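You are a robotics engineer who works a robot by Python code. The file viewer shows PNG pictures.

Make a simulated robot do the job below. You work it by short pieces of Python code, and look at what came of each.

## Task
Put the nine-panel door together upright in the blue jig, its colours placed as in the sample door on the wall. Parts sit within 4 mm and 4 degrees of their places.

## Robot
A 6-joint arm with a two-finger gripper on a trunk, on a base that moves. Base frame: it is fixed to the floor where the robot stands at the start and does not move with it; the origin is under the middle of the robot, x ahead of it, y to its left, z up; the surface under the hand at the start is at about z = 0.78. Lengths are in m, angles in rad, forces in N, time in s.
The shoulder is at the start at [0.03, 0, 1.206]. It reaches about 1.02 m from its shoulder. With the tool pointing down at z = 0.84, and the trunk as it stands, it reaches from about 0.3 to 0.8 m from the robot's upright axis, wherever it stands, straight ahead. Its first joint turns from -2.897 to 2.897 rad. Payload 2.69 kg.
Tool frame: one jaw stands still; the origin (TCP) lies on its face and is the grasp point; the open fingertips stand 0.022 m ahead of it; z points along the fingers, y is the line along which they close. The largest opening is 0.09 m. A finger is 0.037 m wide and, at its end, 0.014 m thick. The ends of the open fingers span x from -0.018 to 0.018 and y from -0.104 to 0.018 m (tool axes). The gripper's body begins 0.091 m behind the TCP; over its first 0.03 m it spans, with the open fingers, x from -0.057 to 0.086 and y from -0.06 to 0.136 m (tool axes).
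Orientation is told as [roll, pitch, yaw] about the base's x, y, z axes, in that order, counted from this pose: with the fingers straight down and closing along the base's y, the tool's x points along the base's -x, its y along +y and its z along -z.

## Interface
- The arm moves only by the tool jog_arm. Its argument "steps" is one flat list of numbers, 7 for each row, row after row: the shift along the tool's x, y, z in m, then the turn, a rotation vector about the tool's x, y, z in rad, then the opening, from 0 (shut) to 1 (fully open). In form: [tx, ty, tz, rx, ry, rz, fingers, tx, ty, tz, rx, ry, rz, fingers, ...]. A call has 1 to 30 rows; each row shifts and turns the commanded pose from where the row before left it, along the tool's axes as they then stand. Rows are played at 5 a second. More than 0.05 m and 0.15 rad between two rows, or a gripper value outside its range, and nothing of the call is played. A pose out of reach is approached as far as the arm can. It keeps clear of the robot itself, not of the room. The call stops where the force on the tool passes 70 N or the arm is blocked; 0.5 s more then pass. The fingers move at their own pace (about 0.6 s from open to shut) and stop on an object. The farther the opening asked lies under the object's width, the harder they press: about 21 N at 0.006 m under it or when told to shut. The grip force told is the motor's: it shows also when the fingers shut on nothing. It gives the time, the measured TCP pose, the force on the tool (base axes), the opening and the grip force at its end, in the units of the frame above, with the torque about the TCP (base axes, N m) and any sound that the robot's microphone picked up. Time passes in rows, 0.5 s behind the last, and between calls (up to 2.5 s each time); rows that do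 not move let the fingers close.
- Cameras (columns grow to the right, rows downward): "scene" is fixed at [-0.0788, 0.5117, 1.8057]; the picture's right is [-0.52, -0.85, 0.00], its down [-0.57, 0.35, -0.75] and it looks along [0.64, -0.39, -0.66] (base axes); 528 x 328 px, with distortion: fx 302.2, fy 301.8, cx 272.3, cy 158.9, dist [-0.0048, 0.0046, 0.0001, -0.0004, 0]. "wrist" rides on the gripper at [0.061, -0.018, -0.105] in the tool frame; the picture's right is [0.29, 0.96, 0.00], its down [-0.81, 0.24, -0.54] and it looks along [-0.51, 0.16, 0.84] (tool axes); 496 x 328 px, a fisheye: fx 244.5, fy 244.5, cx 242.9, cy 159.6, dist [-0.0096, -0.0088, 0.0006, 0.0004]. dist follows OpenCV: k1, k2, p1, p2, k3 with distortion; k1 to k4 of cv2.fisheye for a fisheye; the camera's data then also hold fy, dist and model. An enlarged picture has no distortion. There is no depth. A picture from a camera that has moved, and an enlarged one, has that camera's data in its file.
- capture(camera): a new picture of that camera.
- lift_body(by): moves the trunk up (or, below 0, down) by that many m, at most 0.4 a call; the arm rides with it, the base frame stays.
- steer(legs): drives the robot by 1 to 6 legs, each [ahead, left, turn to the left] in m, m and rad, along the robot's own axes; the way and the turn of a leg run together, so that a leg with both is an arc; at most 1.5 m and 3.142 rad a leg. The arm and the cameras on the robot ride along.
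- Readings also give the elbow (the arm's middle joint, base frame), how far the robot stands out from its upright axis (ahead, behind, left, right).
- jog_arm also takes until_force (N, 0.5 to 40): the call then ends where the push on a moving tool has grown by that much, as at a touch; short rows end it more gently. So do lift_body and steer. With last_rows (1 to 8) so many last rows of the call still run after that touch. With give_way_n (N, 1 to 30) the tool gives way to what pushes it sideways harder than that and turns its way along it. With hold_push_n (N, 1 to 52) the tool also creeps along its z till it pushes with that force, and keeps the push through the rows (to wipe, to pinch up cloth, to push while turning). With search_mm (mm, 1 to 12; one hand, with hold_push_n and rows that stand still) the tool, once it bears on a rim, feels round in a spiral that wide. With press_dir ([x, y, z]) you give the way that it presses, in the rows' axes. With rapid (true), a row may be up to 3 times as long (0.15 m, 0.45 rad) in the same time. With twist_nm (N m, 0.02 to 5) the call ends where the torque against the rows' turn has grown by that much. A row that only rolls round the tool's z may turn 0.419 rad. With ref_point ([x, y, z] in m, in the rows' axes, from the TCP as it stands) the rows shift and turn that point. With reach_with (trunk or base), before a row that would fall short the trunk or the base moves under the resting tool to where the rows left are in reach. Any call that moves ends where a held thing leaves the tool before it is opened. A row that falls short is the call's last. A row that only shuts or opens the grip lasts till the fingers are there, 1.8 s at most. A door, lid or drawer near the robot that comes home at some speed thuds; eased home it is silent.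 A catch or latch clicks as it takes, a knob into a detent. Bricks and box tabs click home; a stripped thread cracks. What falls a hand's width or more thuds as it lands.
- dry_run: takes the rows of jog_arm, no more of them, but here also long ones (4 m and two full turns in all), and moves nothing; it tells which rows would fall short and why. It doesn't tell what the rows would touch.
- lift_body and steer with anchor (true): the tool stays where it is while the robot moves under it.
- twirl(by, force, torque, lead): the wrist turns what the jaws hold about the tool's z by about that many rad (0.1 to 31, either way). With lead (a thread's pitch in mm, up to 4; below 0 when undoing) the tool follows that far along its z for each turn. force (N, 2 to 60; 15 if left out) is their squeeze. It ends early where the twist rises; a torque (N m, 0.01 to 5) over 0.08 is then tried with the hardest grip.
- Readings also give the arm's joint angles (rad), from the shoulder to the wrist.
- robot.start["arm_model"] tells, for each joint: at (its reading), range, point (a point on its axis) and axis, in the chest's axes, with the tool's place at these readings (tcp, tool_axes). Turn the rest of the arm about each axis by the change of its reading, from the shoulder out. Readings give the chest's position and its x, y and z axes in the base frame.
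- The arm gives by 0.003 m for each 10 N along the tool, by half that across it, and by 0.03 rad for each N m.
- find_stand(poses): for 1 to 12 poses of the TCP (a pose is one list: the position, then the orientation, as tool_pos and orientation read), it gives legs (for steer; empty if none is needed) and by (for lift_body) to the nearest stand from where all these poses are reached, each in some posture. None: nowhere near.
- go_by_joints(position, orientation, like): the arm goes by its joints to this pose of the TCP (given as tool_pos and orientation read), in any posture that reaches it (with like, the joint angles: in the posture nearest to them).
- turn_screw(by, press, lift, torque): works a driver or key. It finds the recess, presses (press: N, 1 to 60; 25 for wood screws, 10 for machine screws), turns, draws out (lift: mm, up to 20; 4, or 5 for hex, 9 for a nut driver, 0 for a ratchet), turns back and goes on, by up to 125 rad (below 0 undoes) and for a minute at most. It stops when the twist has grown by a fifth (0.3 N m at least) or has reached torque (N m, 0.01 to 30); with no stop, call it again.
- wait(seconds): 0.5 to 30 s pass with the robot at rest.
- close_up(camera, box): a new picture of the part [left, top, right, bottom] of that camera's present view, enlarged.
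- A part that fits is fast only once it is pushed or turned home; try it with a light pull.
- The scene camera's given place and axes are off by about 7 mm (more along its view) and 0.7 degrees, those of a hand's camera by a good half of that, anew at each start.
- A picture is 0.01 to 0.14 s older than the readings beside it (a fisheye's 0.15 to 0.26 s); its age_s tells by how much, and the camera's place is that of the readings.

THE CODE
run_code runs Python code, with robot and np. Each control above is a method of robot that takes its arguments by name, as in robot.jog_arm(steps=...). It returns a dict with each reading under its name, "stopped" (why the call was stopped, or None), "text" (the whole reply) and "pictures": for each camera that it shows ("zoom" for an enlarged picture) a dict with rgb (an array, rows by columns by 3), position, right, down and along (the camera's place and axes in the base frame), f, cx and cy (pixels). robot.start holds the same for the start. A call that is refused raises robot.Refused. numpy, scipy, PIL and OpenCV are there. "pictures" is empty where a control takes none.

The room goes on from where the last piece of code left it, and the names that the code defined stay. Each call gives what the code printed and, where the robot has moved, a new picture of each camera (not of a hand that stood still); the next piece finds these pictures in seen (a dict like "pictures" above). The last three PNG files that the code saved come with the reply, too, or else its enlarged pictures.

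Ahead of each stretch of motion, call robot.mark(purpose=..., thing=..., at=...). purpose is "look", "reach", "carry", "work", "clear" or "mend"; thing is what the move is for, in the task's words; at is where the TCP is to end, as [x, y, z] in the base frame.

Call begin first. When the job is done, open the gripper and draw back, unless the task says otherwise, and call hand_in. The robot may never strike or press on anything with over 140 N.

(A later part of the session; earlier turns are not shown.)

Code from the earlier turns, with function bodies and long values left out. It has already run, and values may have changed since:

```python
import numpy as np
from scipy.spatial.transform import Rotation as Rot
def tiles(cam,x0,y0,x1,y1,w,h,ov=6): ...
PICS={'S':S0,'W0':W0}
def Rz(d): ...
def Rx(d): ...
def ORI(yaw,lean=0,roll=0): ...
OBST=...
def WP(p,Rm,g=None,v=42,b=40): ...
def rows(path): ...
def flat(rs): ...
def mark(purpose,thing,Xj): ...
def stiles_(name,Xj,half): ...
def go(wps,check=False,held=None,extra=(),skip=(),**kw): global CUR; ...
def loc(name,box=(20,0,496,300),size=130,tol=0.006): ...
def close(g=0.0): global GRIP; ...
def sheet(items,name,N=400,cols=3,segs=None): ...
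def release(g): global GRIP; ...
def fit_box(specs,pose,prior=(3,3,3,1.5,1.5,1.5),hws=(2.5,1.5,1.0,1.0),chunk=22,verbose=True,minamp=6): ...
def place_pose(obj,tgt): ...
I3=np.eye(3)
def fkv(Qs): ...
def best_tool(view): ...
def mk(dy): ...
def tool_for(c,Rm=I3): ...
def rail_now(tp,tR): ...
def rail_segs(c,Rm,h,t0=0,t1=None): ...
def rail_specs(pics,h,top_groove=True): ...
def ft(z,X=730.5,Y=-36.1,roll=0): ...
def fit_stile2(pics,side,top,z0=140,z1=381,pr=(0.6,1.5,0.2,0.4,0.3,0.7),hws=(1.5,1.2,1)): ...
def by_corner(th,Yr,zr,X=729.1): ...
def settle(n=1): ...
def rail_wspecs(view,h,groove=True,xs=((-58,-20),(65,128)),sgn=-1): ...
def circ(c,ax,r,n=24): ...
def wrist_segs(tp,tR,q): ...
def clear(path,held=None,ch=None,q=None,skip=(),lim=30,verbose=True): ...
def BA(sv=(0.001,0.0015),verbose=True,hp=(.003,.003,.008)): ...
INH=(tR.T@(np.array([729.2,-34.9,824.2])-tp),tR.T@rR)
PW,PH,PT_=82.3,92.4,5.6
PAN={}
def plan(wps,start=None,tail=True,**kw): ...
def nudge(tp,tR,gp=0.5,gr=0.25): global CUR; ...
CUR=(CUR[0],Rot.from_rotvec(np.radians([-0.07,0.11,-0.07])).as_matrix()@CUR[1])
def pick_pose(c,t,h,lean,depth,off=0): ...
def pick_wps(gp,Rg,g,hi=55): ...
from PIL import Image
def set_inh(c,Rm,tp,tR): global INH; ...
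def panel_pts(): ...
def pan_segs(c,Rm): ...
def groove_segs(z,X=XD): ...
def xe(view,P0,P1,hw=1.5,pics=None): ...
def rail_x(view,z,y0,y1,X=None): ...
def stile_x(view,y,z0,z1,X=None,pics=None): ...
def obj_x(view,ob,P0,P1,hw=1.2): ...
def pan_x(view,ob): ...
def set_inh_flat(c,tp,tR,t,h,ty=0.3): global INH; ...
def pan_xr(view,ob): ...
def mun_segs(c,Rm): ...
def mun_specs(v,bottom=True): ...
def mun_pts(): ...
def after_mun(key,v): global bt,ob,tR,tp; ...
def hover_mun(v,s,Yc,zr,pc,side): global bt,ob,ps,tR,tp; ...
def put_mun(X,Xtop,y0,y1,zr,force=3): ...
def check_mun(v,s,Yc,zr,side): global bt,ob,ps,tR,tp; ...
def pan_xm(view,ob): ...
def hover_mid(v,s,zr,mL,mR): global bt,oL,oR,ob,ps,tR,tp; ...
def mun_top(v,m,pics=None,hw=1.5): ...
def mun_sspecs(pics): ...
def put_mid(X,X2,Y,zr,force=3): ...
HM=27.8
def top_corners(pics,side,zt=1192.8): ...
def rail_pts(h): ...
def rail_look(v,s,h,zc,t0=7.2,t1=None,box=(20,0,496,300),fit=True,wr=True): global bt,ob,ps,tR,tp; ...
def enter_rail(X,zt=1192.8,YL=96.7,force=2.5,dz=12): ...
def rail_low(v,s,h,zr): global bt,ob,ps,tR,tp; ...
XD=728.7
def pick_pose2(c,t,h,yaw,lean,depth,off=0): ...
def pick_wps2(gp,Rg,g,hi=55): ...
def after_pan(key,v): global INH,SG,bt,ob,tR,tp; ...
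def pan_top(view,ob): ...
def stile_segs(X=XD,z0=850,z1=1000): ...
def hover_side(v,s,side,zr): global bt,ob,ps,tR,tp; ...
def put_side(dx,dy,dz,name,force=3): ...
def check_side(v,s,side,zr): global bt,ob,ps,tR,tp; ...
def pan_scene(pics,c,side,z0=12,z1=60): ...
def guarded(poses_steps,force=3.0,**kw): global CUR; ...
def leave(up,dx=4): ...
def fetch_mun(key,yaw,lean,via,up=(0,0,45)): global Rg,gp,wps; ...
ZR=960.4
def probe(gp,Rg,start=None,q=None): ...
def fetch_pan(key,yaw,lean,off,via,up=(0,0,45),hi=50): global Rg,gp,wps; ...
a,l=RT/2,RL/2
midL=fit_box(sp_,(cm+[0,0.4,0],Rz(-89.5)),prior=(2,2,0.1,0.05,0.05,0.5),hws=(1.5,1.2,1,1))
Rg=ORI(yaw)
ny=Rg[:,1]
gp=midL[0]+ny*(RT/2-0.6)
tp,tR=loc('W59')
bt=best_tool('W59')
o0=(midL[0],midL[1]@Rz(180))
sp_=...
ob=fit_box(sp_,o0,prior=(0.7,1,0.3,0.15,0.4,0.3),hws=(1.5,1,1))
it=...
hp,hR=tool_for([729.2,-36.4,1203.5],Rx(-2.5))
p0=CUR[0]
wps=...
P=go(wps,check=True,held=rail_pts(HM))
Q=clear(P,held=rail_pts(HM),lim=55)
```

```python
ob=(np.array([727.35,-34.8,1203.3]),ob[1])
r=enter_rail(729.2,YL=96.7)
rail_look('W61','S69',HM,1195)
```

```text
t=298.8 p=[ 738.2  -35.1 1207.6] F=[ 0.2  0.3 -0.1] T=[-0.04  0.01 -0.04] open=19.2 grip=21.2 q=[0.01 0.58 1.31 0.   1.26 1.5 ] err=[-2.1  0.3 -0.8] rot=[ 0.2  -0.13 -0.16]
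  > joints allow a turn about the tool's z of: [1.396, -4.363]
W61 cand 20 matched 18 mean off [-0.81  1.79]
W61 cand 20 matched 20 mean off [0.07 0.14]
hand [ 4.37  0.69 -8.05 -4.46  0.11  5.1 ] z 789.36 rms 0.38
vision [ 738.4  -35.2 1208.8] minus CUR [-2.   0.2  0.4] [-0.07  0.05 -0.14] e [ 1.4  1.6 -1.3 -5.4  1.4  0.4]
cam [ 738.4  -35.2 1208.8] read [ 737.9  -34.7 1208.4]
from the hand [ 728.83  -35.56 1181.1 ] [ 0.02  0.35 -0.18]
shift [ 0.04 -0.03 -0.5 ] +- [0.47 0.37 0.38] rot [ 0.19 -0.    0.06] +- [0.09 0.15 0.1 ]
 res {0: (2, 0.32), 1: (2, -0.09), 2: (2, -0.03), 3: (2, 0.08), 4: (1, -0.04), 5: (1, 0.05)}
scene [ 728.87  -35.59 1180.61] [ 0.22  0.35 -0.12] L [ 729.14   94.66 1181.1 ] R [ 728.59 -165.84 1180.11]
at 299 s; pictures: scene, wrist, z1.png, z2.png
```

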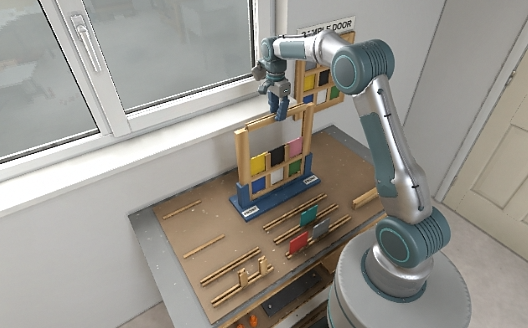

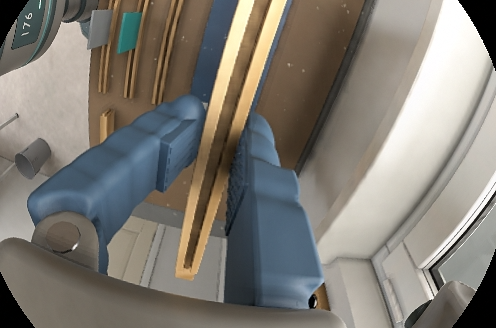

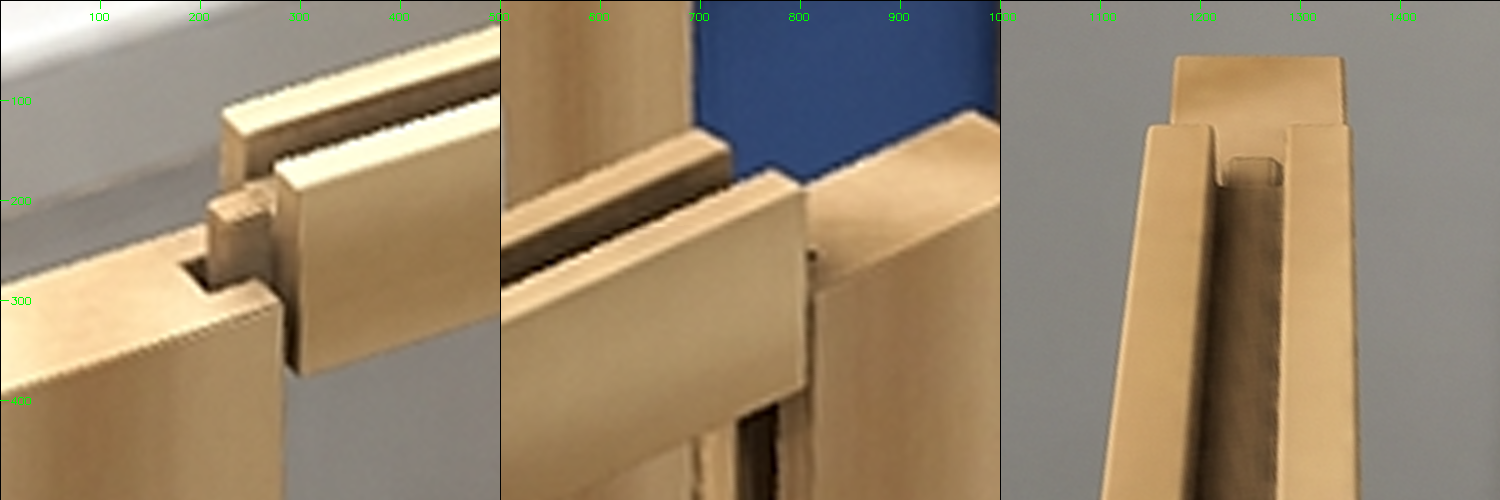

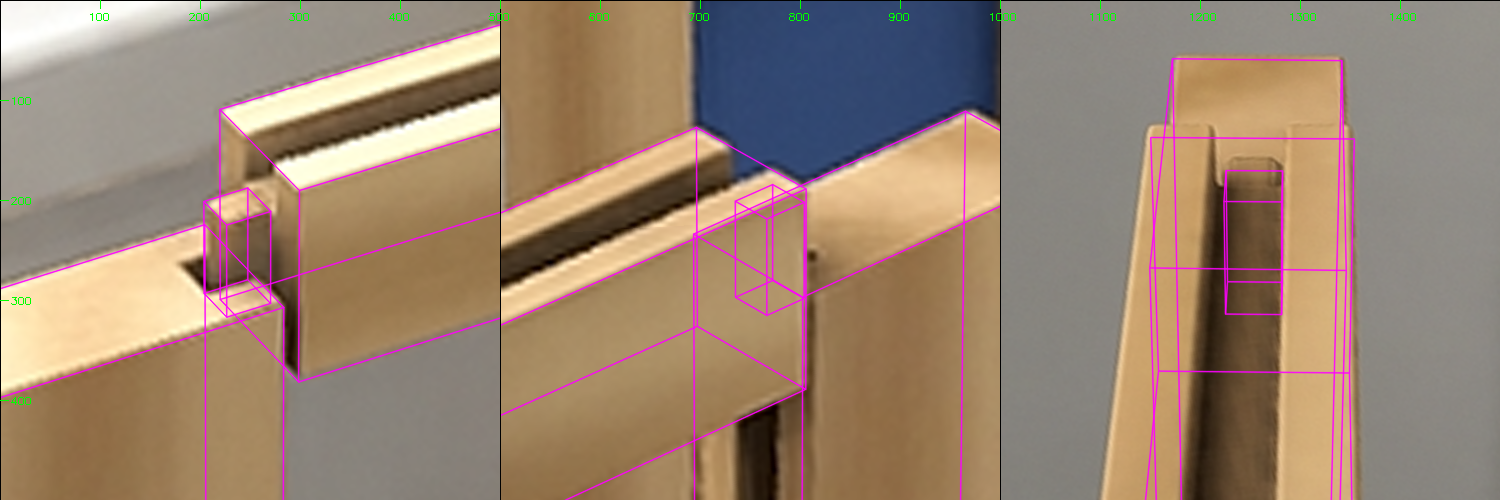

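```python
ob=(np.array([728.85,-35.55,1180.8]),Rot.from_rotvec(np.radians([0.12,0.25,-0.12])).as_matrix())
T=[place_pose(ob,(np.array(c),I3)) for c in ([729.0,-35.0,1160],[728.7,-35.1,1063],[728.6,-35.1,1050])]
wps=[WP(*T[0],v=8,b=5),WP(*T[1],v=14,b=5),WP(*T[2],v=6)]
r=go(wps)
rail_low('W62','S70',HM,ZR)
```

```text
t=301.6 p=[ 738.7  -34.2 1077.1] F=[ 0.   0.1 -0.9] T=[ 0.04 -0.    0.  ] open=19.2 grip=20.7 q=[0.   0.69 1.47 0.   0.97 1.51] err=[-1.3  0.6 -0.6] rot=[-0.08 -0.28 -0.17]
  > joints allow a turn about the tool's z of: [1.396, -4.363]
W62 cand 22 matched 22 mean off [0.15 0.63]
W62 cand 23 matched 23 mean off [-0.01  0.  ]
hand [ 4.37  0.7  -8.05 -4.43  0.09  5.09] z 789.35 rms 0.38
vision [ 738.5  -33.8 1080. ] minus CUR [-1.5  1.   2.3] [ 0.07 -0.17 -0.23] e [-0.3  0.   1.4 -1.  -0.6  0.2]
cam [ 738.5  -33.8 1080. ] read [ 738.3  -33.8 1077.9]
shift [ 0.15  0.   -0.27] +- [0.11 0.3  0.42] rot [0.41 0.01 0.07] +- [0.36 0.2  0.04]
 res {0: (2, -0.07), 1: (2, -0.01), 2: (2, 0.16), 3: (2, -0.04), 4: (3, 0.12), 5: (3, -0.04), 6: (3, 0.02), 7: (3, -0.09)}
rail [ 729.57  -34.49 1052.17] [ 0.31 -0.02 -0.08] L [ 729.75   95.76 1052.88] R [ 729.39 -164.74 1051.45]
at 302 s; pictures: scene, wrist, z1.png, z2.png
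```

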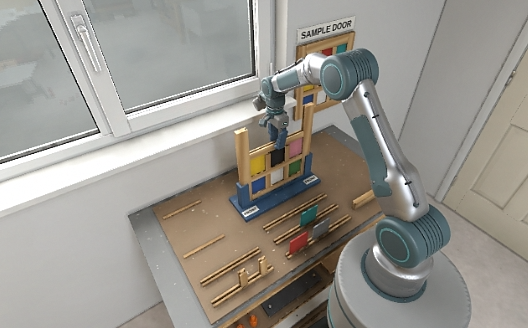

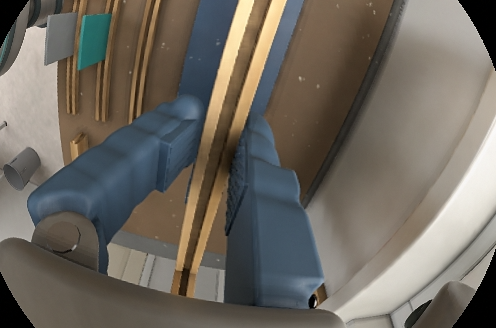

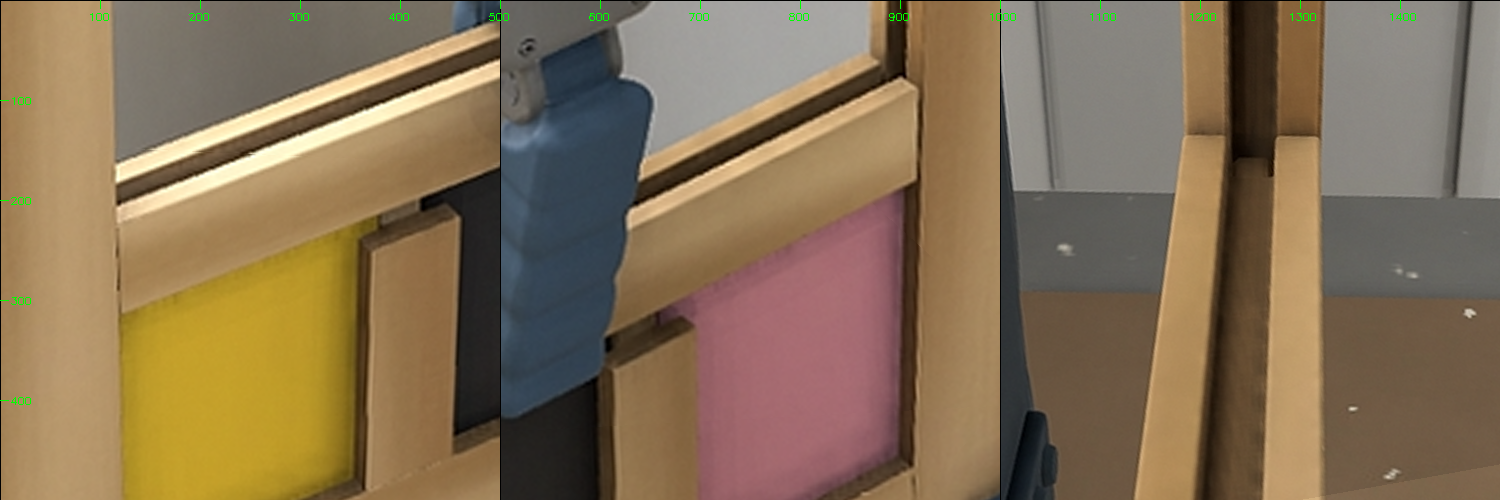

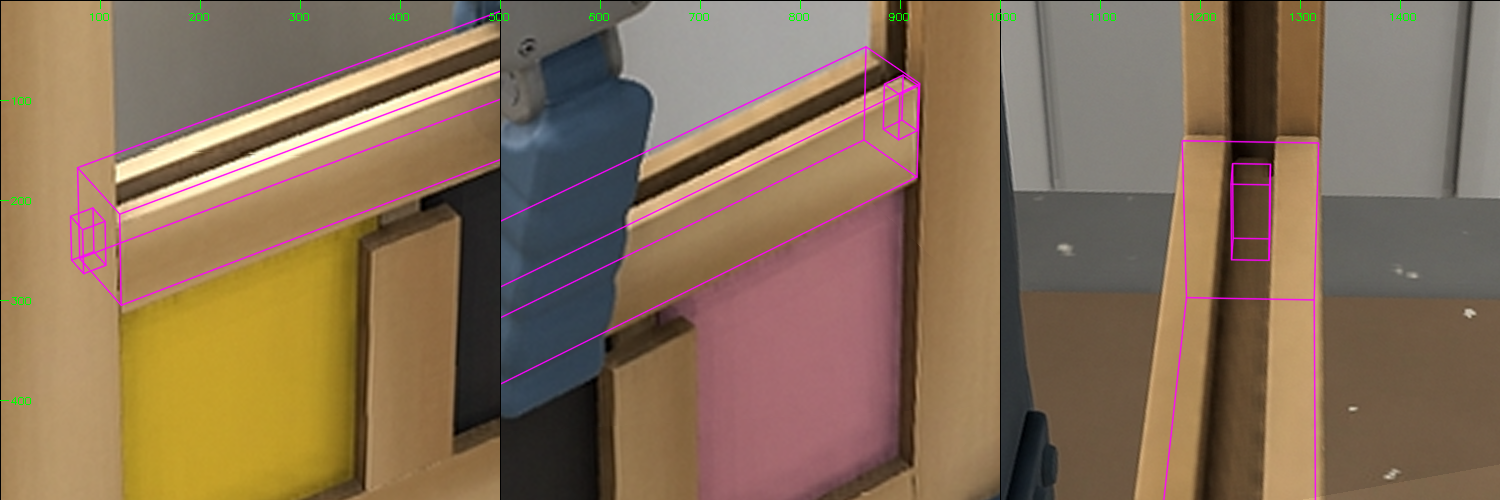

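```python
p=CUR[0].copy();Rm=CUR[1]
r=guarded([(p+[-0.8,-0.5,-3],Rm,1.5),(p+[-0.8,-0.5,-13],Rm,1.0)],force=5)
rail_low('W63','S71',HM,ZR)
```

```text
row 12 of 12 t 0.0
t=304.6 p=[ 738.8  -35.1 1068. ] F=[0.9 0.3 2. ] T=[ 0.06  0.02 -0.02] open=19.2 grip=20.8 q=[0.   0.7  1.48 0.   0.95 1.5 ] err=[-0.4  0.2  2.3] rot=[ 0.04 -0.34 -0.17]
  STOPPED: stopped in row 12: the force on the tool changed by as much as was asked; the commanded pose now lies on the row's line, as far along as the tool got
  > joints allow a turn about the tool's z of: [1.396, -4.363]
  > stopped in row 12: the force on the tool changed by as much as was asked; the commanded pose now lies on the row's line, as far along as the tool got
W63 cand 22 matched 22 mean off [-0.34  0.41]
W63 cand 24 matched 24 mean off [0.01 0.  ]
hand [ 4.38  0.69 -8.05 -4.43  0.06  5.08] z 789.35 rms 0.37
vision [ 737.9  -34.6 1068. ] minus CUR [-1.3  0.7  2.4] [ 0.12 -0.23 -0.22] e [ 0.3  0.2 -0.6 -1.1 -0.1 -1.2]
cam [ 737.9  -34.6 1068. ] read [ 738.5  -34.7 1068.8]
shift [ 0.13  0.   -0.13] +- [0.11 0.3  0.41] rot [0.21 0.01 0.04] +- [0.36 0.2  0.04]
 res {0: (2, -0.06), 1: (2, -0.03), 2: (2, 0.14), 3: (2, -0.0), 4: (3, -0.03), 5: (3, -0.05), 6: (3, 0.06), 7: (3, -0.04)}
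rail [ 728.96  -35.3  1040.32] [ 0.17 -0.08 -0.1 ] L [ 729.17   94.95 1040.7 ] R [ 728.74 -165.55 1039.93]
at 305 s; pictures: scene, wrist, z1.png, z2.png
```

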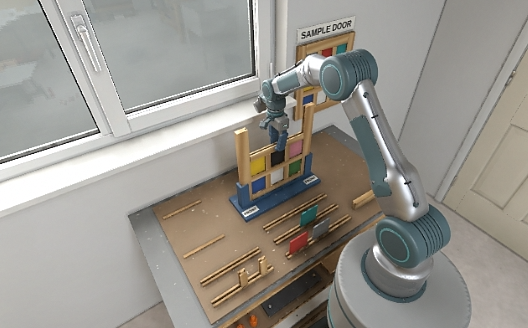

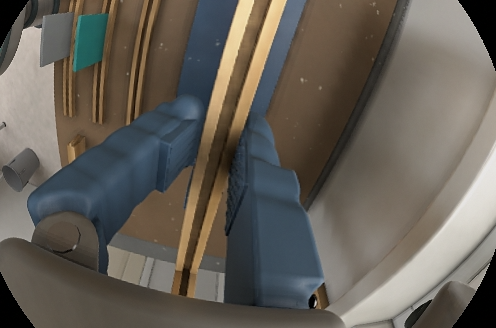

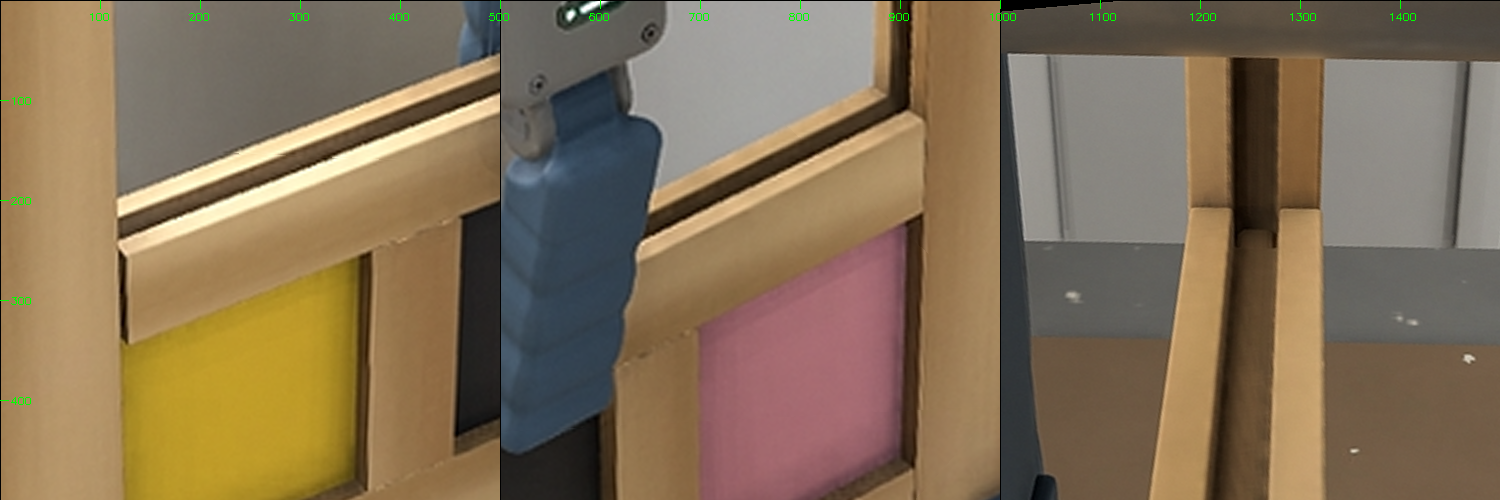

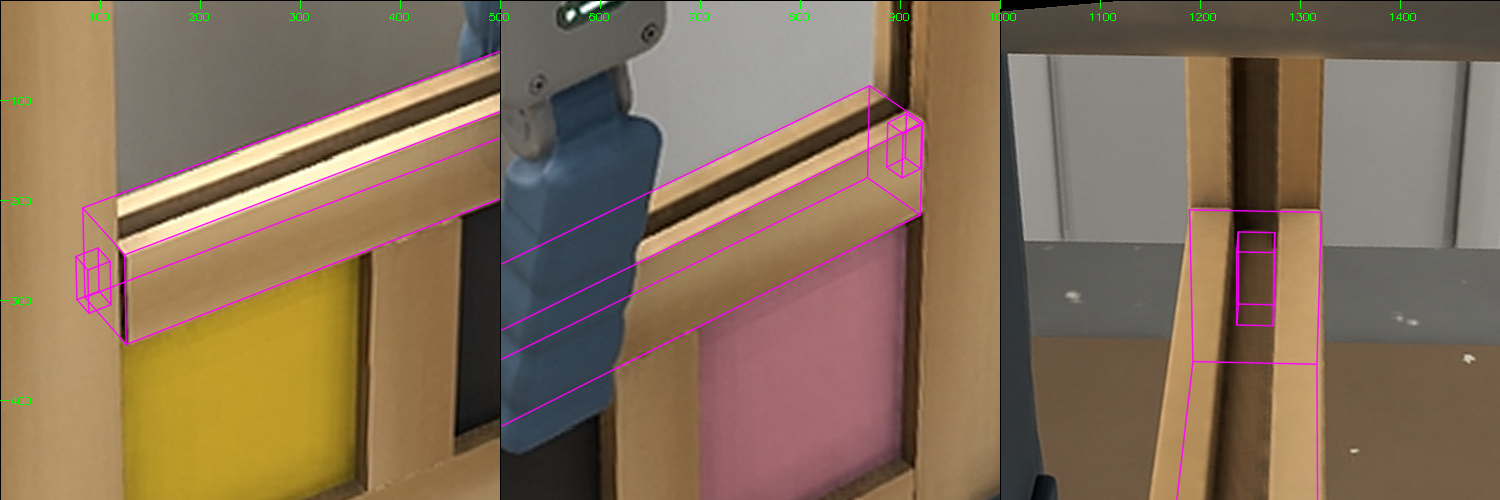

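```python
ZR=1068.2;OBST['door']=((718,-167,807),(740,96,ZR+0.3));CUR=(CUR[0]+[0,0,1.2],CUR[1])
for k,yaw,lean,off in (('grey',-90,-25,-8),('teal',-90,0,6),('teal',-90,6,6),('teal',-90,-8,10),('red',-90,-20,0),('red',-90,-25,0)):
    print(k,yaw,lean,probe(*pick_pose2(PAN[k],PT_,PH,yaw,lean,10,off),start=(np.array([640,-20,1180.]),ORI(yaw,lean))))
gp,Rg=pick_pose2(PAN['grey'],PT_,PH,-90,-25,10,-8)
wps=leave(np.array([0,0,46]),dx=3.5)+[WP([560,-36,1105],ORI(-90,-10),g=0.24,b=70)]+pick_wps2(gp,Rg,0.24,hi=75)
P=go(wps,check=True);Q=clear(P,verbose=False)
for x,q in zip(P,Q): print(x[0].round(0),round(x[2],2),q.round(2))
print(robot.dry_run(steps=flat(rows(P)))['text'])
print('at place');clear([(np.array([XD+2.75,61-8,ZR-7.2+82.4]),Rg)],lim=60);
Image.fromarray(seen['scene']['rgb'][:10,:10]).save('z1.png')
```

```text
grey -90 -25 (array([ 0.38,  0.8 ,  2.36,  1.15,  0.43, -0.03]), np.float64(0.14), np.float64(0.43))
teal -90 0 (array([0.03, 0.75, 2.26, 0.01, 0.13, 1.47]), np.float64(0.08), np.float64(0.13))
teal -90 6 (array([-0.03,  0.75,  2.26, -0.7 ,  0.16,  2.24]), np.float64(0.14), np.float64(0.16))
teal -90 -8 (array([0.1 , 0.76, 2.24, 0.72, 0.21, 0.69]), np.float64(0.11), np.float64(0.21))
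red -90 -20 (array([-0.02,  0.76,  2.46,  1.75,  0.36, -0.24]), np.float64(0.26), np.float64(0.35))
red -90 -25 (array([ 0.04,  0.79,  2.45,  1.67,  0.44, -0.22]), np.float64(0.22), np.float64(0.43))
rows 17
ikerr 0.0001 qmin [ 0.01  0.35  1.41  0.    0.43 -0.03] qmax [0.38 0.8  2.39 1.15 1.04 1.5 ] dq 0.2 {('fing', 'door'): (3, 0), ('fing', 'p_grey'): (-1, 17)}
[ 739.  -35. 1067.] 0.0 [0.01 0.72 1.46 0.   0.97 1.5 ]
[ 743.  -35. 1076.] 0.0 [0.01 0.72 1.43 0.   0.99 1.5 ]
[ 742.  -35. 1102.] 0.0 [0.01 0.69 1.41 0.   1.04 1.5 ]
[ 709.  -35. 1111.] 0.05 [0.03 0.6  1.54 0.04 1.   1.46]
[ 668.  -36. 1110.] 0.1 [0.05 0.52 1.7  0.09 0.94 1.41]
[ 628.  -36. 1108.] 0.15 [0.07 0.44 1.84 0.14 0.89 1.34]
[ 588.  -36. 1101.] 0.2 [0.11 0.38 1.97 0.21 0.83 1.26]
[ 553.  -37. 1084.] 0.23 [0.15 0.35 2.08 0.28 0.77 1.15]
[ 525.  -38. 1060.] 0.24 [0.19 0.35 2.18 0.38 0.71 1.02]
[ 502.  -39. 1031.] 0.24 [0.23 0.39 2.25 0.48 0.65 0.87]
[ 480.  -40. 1002.] 0.24 [0.28 0.44 2.31 0.61 0.6  0.69]
[457. -42. 973.] 0.24 [0.33 0.51 2.36 0.74 0.56 0.49]
[440. -42. 944.] 0.24 [0.37 0.59 2.39 0.86 0.52 0.31]
[436. -43. 918.] 0.24 [0.38 0.66 2.38 0.96 0.49 0.19]
[436. -43. 895.] 0.24 [0.38 0.73 2.37 1.05 0.46 0.09]
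[434. -43. 878.] 0.24 [0.38 0.78 2.36 1.12 0.44 0.01]
[432. -43. 872.] 0.24 [ 0.38  0.79  2.36  1.15  0.43 -0.02]
[432. -43. 872.] 0.24 [ 0.38  0.8   2.36  1.15  0.43 -0.03]
every row is in reach
at place
ikerr 0.0000 qmin [0.03 0.64 1.44 0.48 1.15 1.26] qmax [0.03 0.64 1.44 0.48 1.15 1.26] dq 0 {('fing', 'stileL'): (29, 0)}
at 305 s; pictures: scene, wrist, z1.png
```

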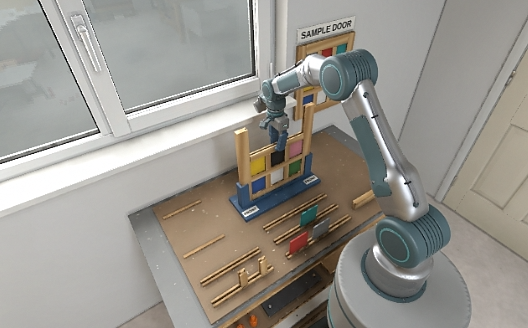

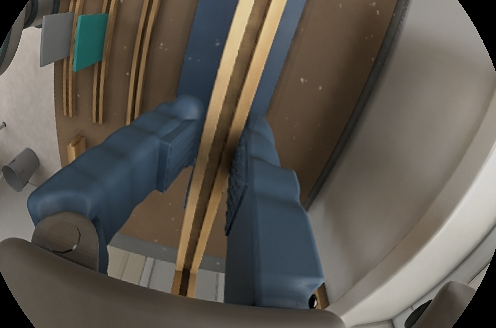

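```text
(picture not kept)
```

```python
mark('clear','mid rail',wps[1]['p'])
release(0.33)
mark('reach','grey panel',gp)
r=go(wps);r=close()
after_pan('grey','W64');pan_top('W64',ob)
PICS['S72']=tiles('scene',215,90,345,225,66,46)
it=[('W64',PAN['grey']+[0,20,80],50,(0,1,0)),('S',(XD,-35,990),200,None,PICS['S72'])]
ps=sheet(it,'z1.png',N=700,cols=2,segs=pan_segs(*ob))
for s_ in 'LR': top_corners(PICS['S72'],s_)
hp,hR=tool_for([XD,50.5,ZR+3.7]);p0=CUR[0];print(hp)
wps=[WP(p0+[0,0,18],CUR[1],v=14,b=5),WP(p0+[0,2,125],CUR[1],v=42,b=35),WP([560,20,hp[2]+20],hR,b=70),WP(hp+[-4,-7,32],hR,b=22),WP(hp+[0,0,8],hR,v=20,b=4),WP(hp,hR,v=6)]
P=go(wps,check=True,held=panel_pts())
```

```text
t=305.3 p=[ 739.3  -34.7 1067.6] F=[ 0.3 -0.5  0. ] T=[0.03 0.02 0.01] open=30.1 grip=0.0 q=[0.   0.7  1.48 0.   0.96 1.5 ] err=[0.1 0.6 0.7] rot=[ 0.04 -0.28 -0.17]
  > mean force: [0.14, 0.29, 0.3]
  > joints allow a turn about the tool's z of: [1.396, -4.363]
t=309.5 p=[431.9 -41.1 872.4] F=[-0.7 -0.2  0.1] T=[-0.01  0.   -0.02] open=21.7 grip=0.1 q=[ 0.38  0.79  2.37  1.18  0.43 -0.06] err=[0.  1.5 0.4] rot=[ 0.21 -0.1   0.12]
  > joints allow a turn about the tool's z of: [2.967, -2.967]
t=310.7 p=[432.1 -41.4 872.4] F=[-0.1  0.5  0.3] T=[ 0.03 -0.01 -0.01] open=6.0 grip=20.2 q=[ 0.38  0.79  2.37  1.18  0.43 -0.05] err=[0.2 1.3 0.4] rot=[ 0.21 -0.1   0.12]
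  > mean force: [0.18, 0.1, -0.02]
  > joints allow a turn about the tool's z of: [2.967, -2.967]
W64 cand 16 matched 15 mean off [1.86 2.56]
W64 cand 15 matched 15 mean off [-0.  0.]
hand [ 4.36  0.69 -8.04 -4.45  0.03  5.11] z 789.37 rms 0.37
vision [431.5 -40.9 872.7] minus CUR [-0.4  1.8  0.7] [ 0.19 -0.02  0.02] e [-0.6 -0.6 -1.  -1.6  0.4  0.2]
cam [431.5 -40.9 872.7] read [431.7 -41.3 873.3]
face y was 0.3
INH [-29.66  -2.4   78.22]
top -Y [[(0.0, -30), (0.85, -9)], [(-0.05, 36), (0.65, -10)]] top +Y [[(0.35, 44), (1.1, 13)], [(-0.3, -25), (0.15, -52)]]
 ends [(-1.1, -50)] [(-0.75, -13), (-0.4, 17)]
L X [[(0.35, 59), (1.9, -6)], [(-0.2, -55), (1.2, 9)]] Y inner/outer [[(0.45, 34), (1.5, -8)], [(0.65, -78), (1.7, 10)]]
R X [[(0.3, 51), (1.8, -8)], [(-1.85, 19), (-0.3, -87)]] Y inner/outer [[(-1.8, 9), (-0.4, -19)], [(-2.05, -13), (-0.6, 53)]]
[ 730.5836   44.0324 1155.3182]
rows 17
ikerr 0.0000 qmin [ 0.04  0.25  1.41  0.47  0.43 -0.03] qmax [0.37 0.79 2.42 1.16 1.21 1.27] dq 0.16 {('held', 'bench'): (1, 0), ('held', 'p_red'): (27, 3), ('held', 'stileL'): (4, 15), ('held', 'door'): (3, 17)}
at 311 s; pictures: scene, wrist, z1.png
```

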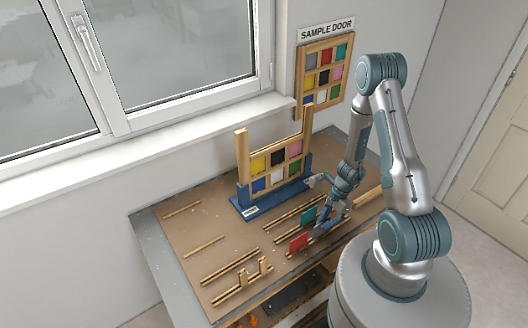

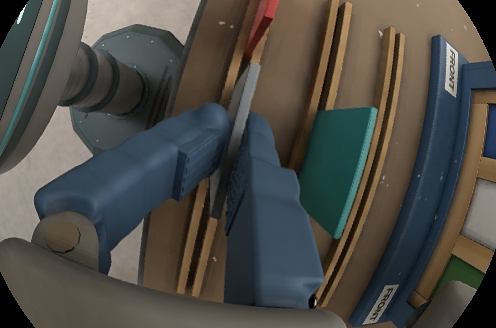

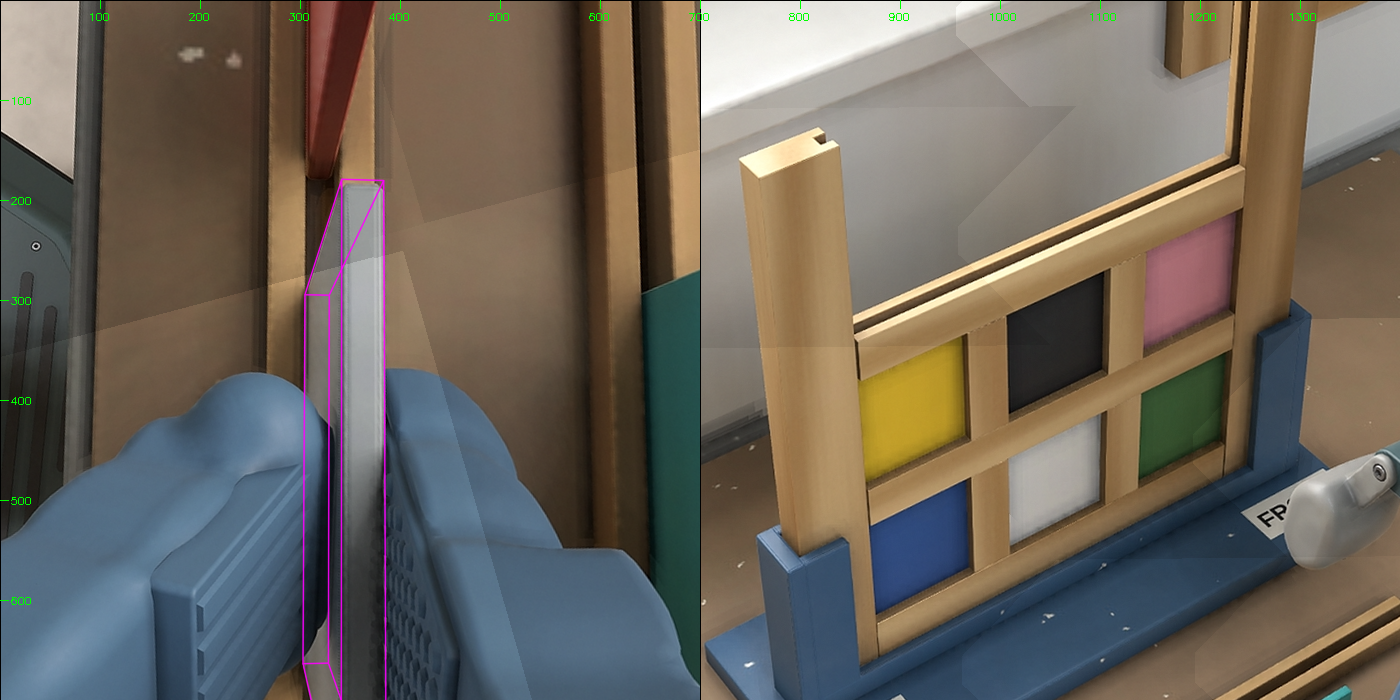

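```python
z=robot.close_up(camera='scene',box=[280,15,370,125])
Image.fromarray(z['pictures']['zoom']['rgb']).save('z3.png')
mark('carry','grey panel',hp+[0,10,-11])
r=go(wps)
hover_side('W65','S73',1,ZR)
```

```text
t=315.2 p=[ 729.4   43.2 1154. ] F=[-0.3  0.9  0.2] T=[-0.05  0.01 -0.01] open=6.0 grip=20.3 q=[0.04 0.61 1.45 0.48 1.16 1.25] err=[-1.2 -0.8 -1.3] rot=[-0.05 -0.06 -0.04]
  > joints allow a turn about the tool's z of: [1.745, -4.189]
W65 cand 26 matched 26 mean off [-0.93 -0.57]
W65 cand 26 matched 26 mean off [-0.04 -0.01]
hand [ 4.37  0.65 -7.99 -4.44  0.05  5.07] z 789.32 rms 0.38
vision [ 729.3   44.9 1155.1] minus CUR [-1.2  0.9 -0.2] [ 0.02 -0.11  0.09] e [ 0.1  0.5  0.4  0.1 -1.7  1.2]
cam [ 729.3   44.9 1155.1] read [ 729.    43.3 1154.9]
panel [ 727.6    51.44 1071.7 ] [ 0.02 -0.11  0.09]
top -Y [[(0.05, -21), (0.55, 13)], [(0.05, 19), (0.7, -12)]] top +Y [[(0.4, 41), (0.85, -23)], [(-0.55, 23), (0.2, -102)]]
 ends [(-1.05, -26), (-0.55, -9)] [(-0.7, -56), (-0.25, -54)]
rail 6 -19 [(-0.7, 33), (0.15, -71), (1.3, -15), None]
rail -19 -49 [(0.25, 37), (0.05, -74), (-0.1, 45), (-0.1, -58)]
rail -49 -79 [(0.2, 39), (0.0, -75), (-0.15, 50), (-0.15, -89)]
stile 96.1 1166.2 1188.2 [(0.3, -26), (0.4, -104), (0.1, 13), (-0.3, 70)]
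stile 96.1 1188.2 1213.2 [(-0.25, 12), (0.4, -44), (-1.55, 12), (-0.3, 10)]
at 315 s; pictures: scene, wrist, z3.png, z1.png, z2.png
```

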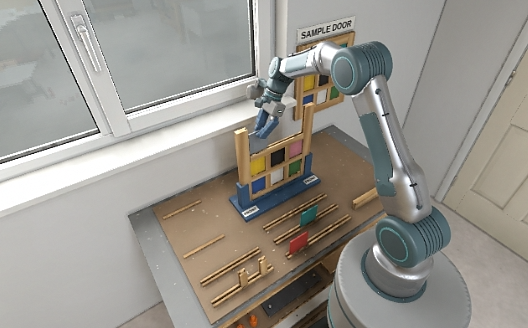

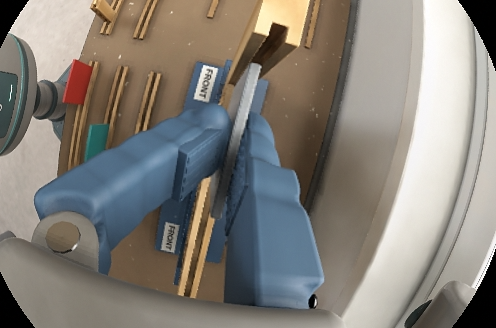

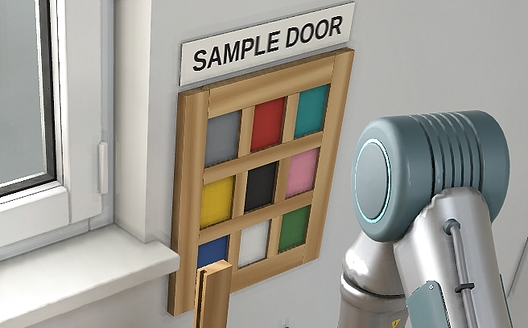

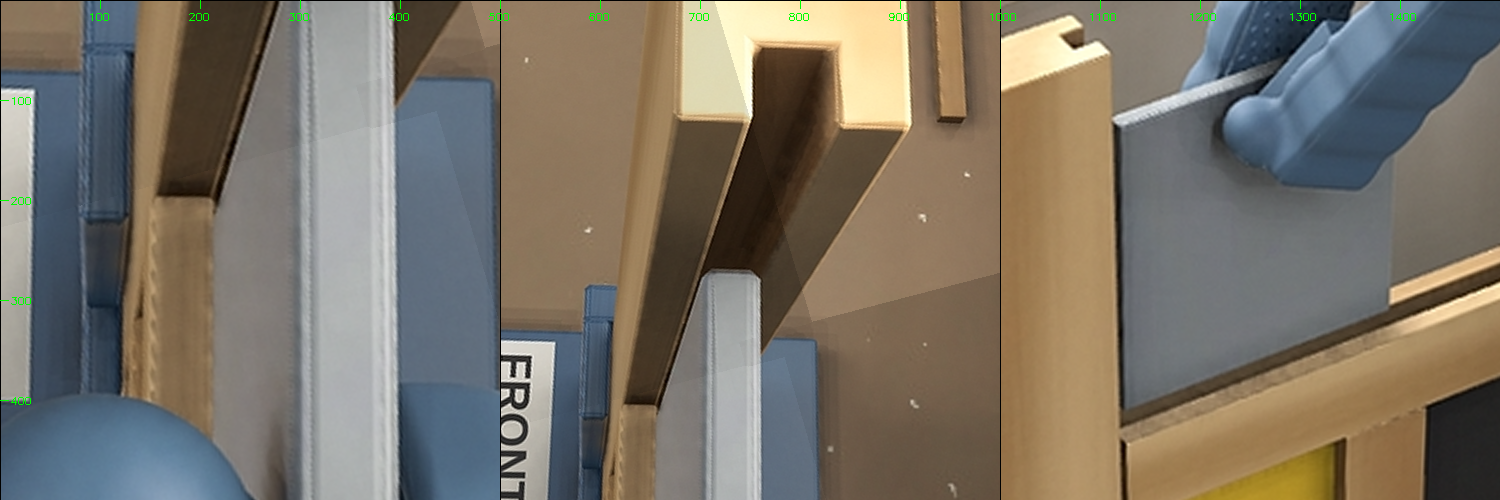

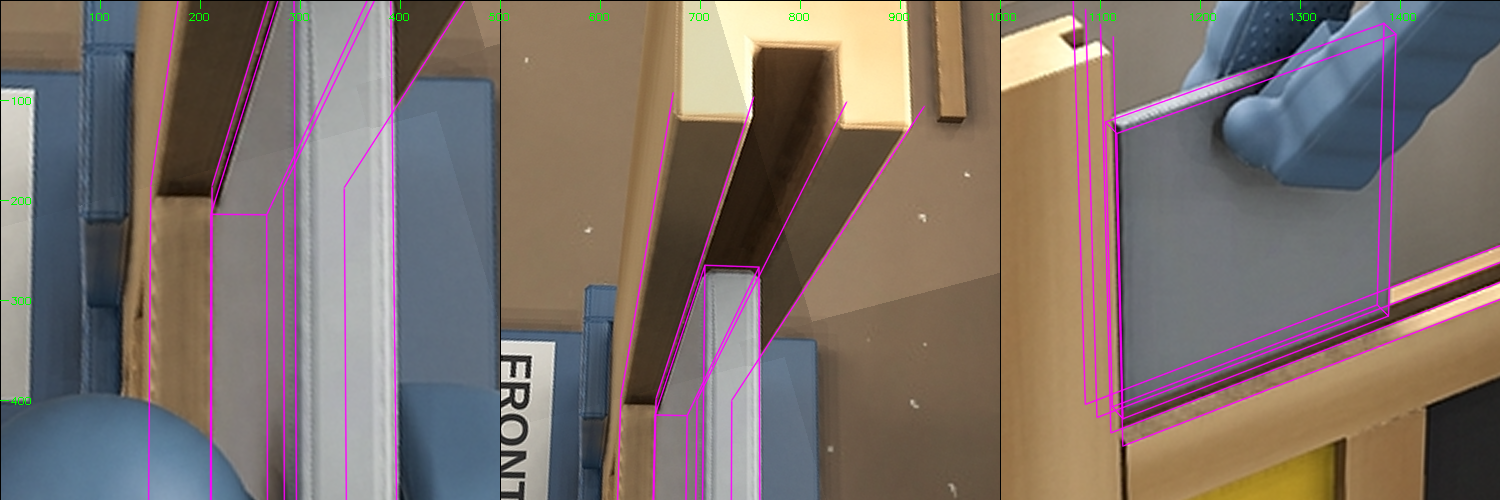

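```python
r=put_side(0.95,10.3,10.8,'grey panel',force=3.5)
check_side('W66','S74',1,ZR)
print(pan_scene(PICS['S74'],np.array([729.0,61,ZR-7.2]),1))
```

```text
t=318.2 p=[ 730.8   53.8 1143.1] F=[0.3 1.  0.8] T=[-0.02  0.    0.01] open=6.0 grip=20.3 q=[0.03 0.62 1.47 0.49 1.13 1.25] err=[-0.7 -0.6 -0.6] rot=[-0.05 -0.11  0.16]
  > joints allow a turn about the tool's z of: [1.745, -4.189]
W66 cand 27 matched 27 mean off [-0.38  0.24]
W66 cand 27 matched 27 mean off [-0.04 -0.02]
hand [ 4.39  0.62 -7.95 -4.45  0.02  5.11] z 789.27 rms 0.38
vision [ 730.1   54.8 1144.9] minus CUR [-1.5  0.5  1.1] [ 0.02 -0.1   0.08] e [ 0.6  0.7 -0.7 -1.4  0.6  0.7]
cam [ 730.1   54.8 1144.9] read [ 730.4   53.8 1144. ]
panel [ 728.52   60.77 1061.03] [-0.01 -0.1   0.12]
[(-0.25, -7)]
at 318 s; pictures: scene, wrist, z1.png
```

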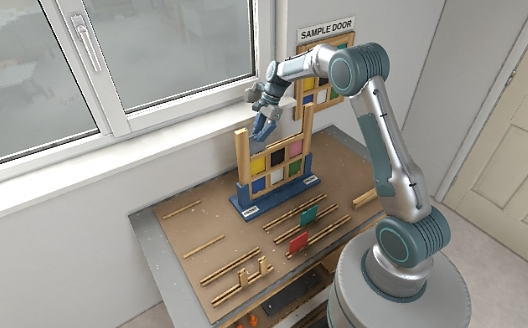

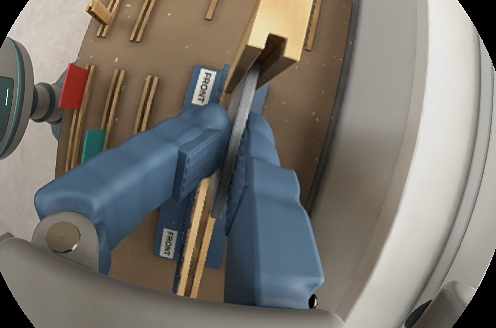

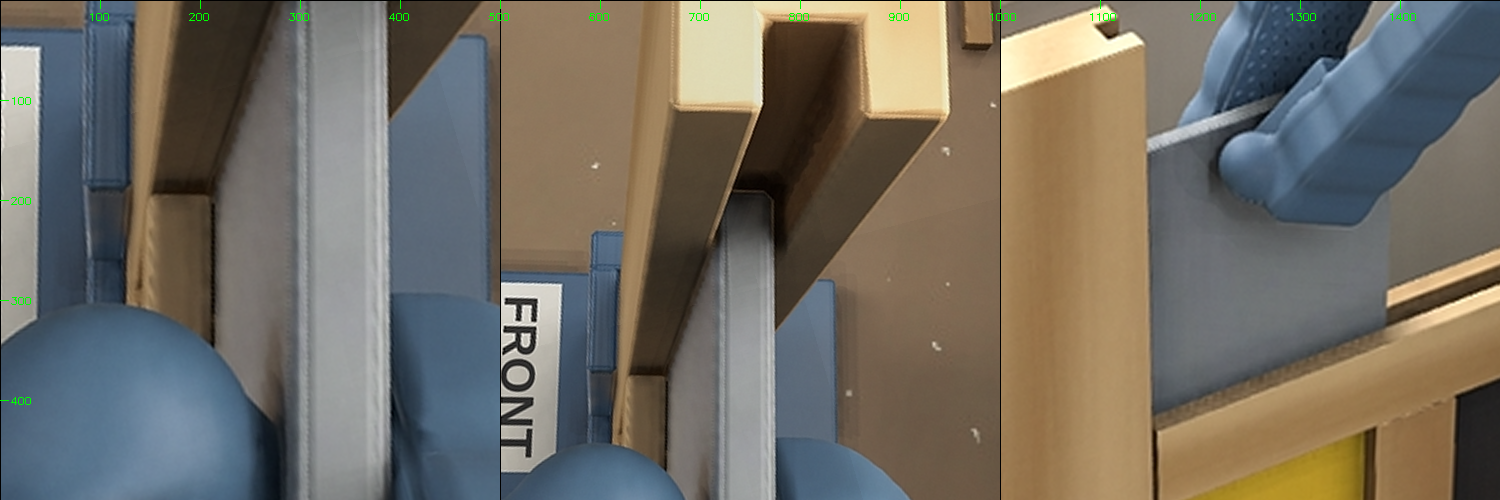

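```python
OBST['row']=((726,19,ZR-7),(733,103,ZR+85.5))
P=fetch_pan('teal',-90,0,8,[[590,15,1165]],up=(0,-2,42),hi=80)
Q=clear(P,verbose=False)
for x,q in zip(P,Q): print(x[0].round(0),round(x[2],2),q.round(2))
print('at place');clear([(np.array([XD+2.75,-131.3+8,ZR-7.2+82.4]),Rg)],lim=60);
```

```text
rows 17
ikerr 0.0001 qmin [0.02 0.3  1.39 0.   0.13 1.26] qmax [0.03 0.75 2.27 0.49 1.21 1.48] dq 0.15 {('fing', 'stileL'): (28, 1), ('fing', 'row'): (-3, 0), ('pod', 'row'): (27, 8), ('fing', 'p_teal'): (-1, 17)}
[ 732.   54. 1144.] 0.0 [0.03 0.64 1.45 0.49 1.14 1.26]
[ 736.   54. 1152.] 0.0 [0.03 0.64 1.42 0.48 1.16 1.27]
[ 734.   52. 1178.] 0.0 [0.03 0.61 1.39 0.47 1.21 1.3 ]
[ 698.   42. 1180.] 0.06 [0.03 0.52 1.53 0.42 1.16 1.29]
[ 658.   32. 1175.] 0.13 [0.03 0.43 1.68 0.37 1.09 1.3 ]
[ 619.   22. 1167.] 0.19 [0.03 0.35 1.82 0.31 1.02 1.31]
[ 588.   13. 1146.] 0.23 [0.03 0.3  1.94 0.26 0.93 1.32]
[ 571.    5. 1113.] 0.24 [0.03 0.31 2.03 0.23 0.83 1.32]
[ 558.   -2. 1079.] 0.24 [0.03 0.34 2.09 0.2  0.72 1.33]
[ 546.   -8. 1045.] 0.24 [0.03 0.38 2.15 0.17 0.62 1.34]
[ 533.  -15. 1010.] 0.24 [0.02 0.44 2.21 0.13 0.51 1.37]
[521. -22. 976.] 0.24 [0.02 0.5  2.25 0.07 0.4  1.42]
[513. -26. 944.] 0.24 [0.02 0.56 2.27 0.01 0.3  1.47]
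[511. -26. 919.] 0.24 [0.02 0.63 2.27 0.   0.24 1.48]
[511. -26. 896.] 0.24 [0.02 0.69 2.26 0.   0.19 1.48]
[509. -26. 878.] 0.24 [0.02 0.74 2.25 0.01 0.15 1.48]
[507. -26. 872.] 0.24 [0.02 0.75 2.26 0.01 0.13 1.48]
[507. -26. 872.] 0.24 [0.02 0.75 2.26 0.01 0.13 1.48]
at place
ikerr 0.0000 qmin [0.15 0.65 1.37 0.   1.13 1.36] qmax [0.15 0.65 1.37 0.   1.13 1.36] dq 0 {('body', 'stileR'): (41, 0), ('fing', 'stileR'): (25, 0)}
at 318 s; pictures: none, as the robot has not moved
```

```python
P=fetch_pan('teal',-90,0,8,[[570,12,1165]],up=(0,-2,42),hi=80)
mark('clear','grey panel',wps[1]['p'])
release(0.24)
mark('reach','teal panel',gp)
r=go(wps);r=close()
after_pan('teal','W67');pan_top('W67',ob)
stiles_('S75',(729,60,ZR+40),60);print(pan_scene(PICS['S75'],np.array([729.0,61,ZR-7.2]),1))
gy=np.array([728.7,60.7,ZR-7.2])
it=[('W67',PAN['teal']+[0,20,80],50,(0,0,1)),('S',(XD,60,ZR+40),65,None,PICS['S75'])]
ps=sheet(it,'z1.png',N=600,cols=2,segs=pan_segs(*ob)+pan_segs(gy,I3))
hp,hR=tool_for([XD,-121.0,ZR+3.7]);p0=CUR[0];print(hp)
wps=[WP(p0+[0,0,18],CUR[1],v=14,b=5),WP(p0+[4,-4,130],CUR[1],v=42,b=50),WP([570,-85,hp[2]+25],hR,b=60),WP(hp+[-4,7,32],hR,b=22),WP(hp+[0,0,8],hR,v=20,b=4),WP(hp,hR,v=6)]
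P=go(wps,check=True,held=panel_pts());clear(P,held=panel_pts(),lim=50);
```

```text
rows 17
ikerr 0.0001 qmin [0.02 0.27 1.4  0.   0.13 1.26] qmax [0.04 0.75 2.27 0.49 1.21 1.48] dq 0.15 {('fing', 'stileL'): (28, 1), ('fing', 'row'): (-3, 0), ('fing', 'p_teal'): (-1, 17)}
t=318.8 p=[ 730.7   53.5 1142.6] F=[ 0.3 -0.3  0.1] T=[-0.04  0.01  0.02] open=21.9 grip=0.1 q=[0.03 0.62 1.47 0.49 1.13 1.25] err=[-0.8 -0.8 -1.1] rot=[0.07 0.05 0.  ]
  > mean force: [0.17, 0.41, 0.27]
  > joints allow a turn about the tool's z of: [1.745, -4.189]
t=322.6 p=[507.  -26.3 870.3] F=[-0.3 -0.4 -0.5] T=[0.01 0.01 0.01] open=21.9 grip=0.0 q=[0.02 0.75 2.27 0.03 0.12 1.46] err=[ 0.3  0.2 -1.7] rot=[ 0.17 -0.11 -0.11]
  > joints allow a turn about the tool's z of: [1.571, -4.538]
  > heard: thud
t=323.4 p=[507.3 -25.8 869.9] F=[ 0.1 -0.  -0.8] T=[ 0.03 -0.02 -0.02] open=5.8 grip=20.5 q=[0.02 0.75 2.27 0.03 0.12 1.46] err=[ 0.5  0.7 -2.1] rot=[ 0.17 -0.11 -0.11]
  > mean force: [0.08, 0.15, -0.46]
  > joints allow a turn about the tool's z of: [1.571, -4.538]
W67 cand 4 matched 4 mean off [-0.9  -0.01]
W67 cand 6 matched 5 mean off [-0.07 -0.03]
hand [ 4.4   0.61 -7.93 -4.46  0.01  5.11] z 789.28 rms 0.38
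vision [505.6 -25.4 871.1] minus CUR [-1.1  1.1 -0.9] [ 0.2  -0.08  0.01] e [ 1.  -0.1 -0.9 -1.7 -0.8 -1.2]
cam [505.6 -25.4 871.1] read [506.9 -25.3 870.8]
face y was 0.57
INH [-9.37 -2.34 81.3 ]
top -Y [[(-1.2, 21), (0.1, -24)], [(-0.1, 24), (0.2, -35)]] top +Y [[(0.25, 31), (1.0, 11)], [(-0.45, -19), (0.05, -74)]]
 ends [(-0.4, -27)] [(-0.75, 16), (-0.15, -24)]
[]
[ 730.5677 -111.8881 1153.239 ]
rows 16
ikerr 0.0001 qmin [0.02 0.25 1.36 0.   0.13 1.37] qmax [0.13 0.75 2.29 0.01 1.18 1.48] dq 0.16 {('held', 'bench'): (1, 0), ('held', 'stileR'): (4, 14), ('held', 'door'): (3, 16)}
ikerr 0.0001 qmin [0.02 0.25 1.36 0.   0.13 1.37] qmax [0.13 0.75 2.29 0.01 1.18 1.48] dq 0.16 {('fing', 'p_red'): (46, 0), ('held', 'bench'): (1, 0), ('fing', 'stileR'): (37, 16), ('held', 'stileR'): (4, 14), ('held', 'door'): (3, 16)}
at 323 s; pictures: scene, wrist, z1.png
```

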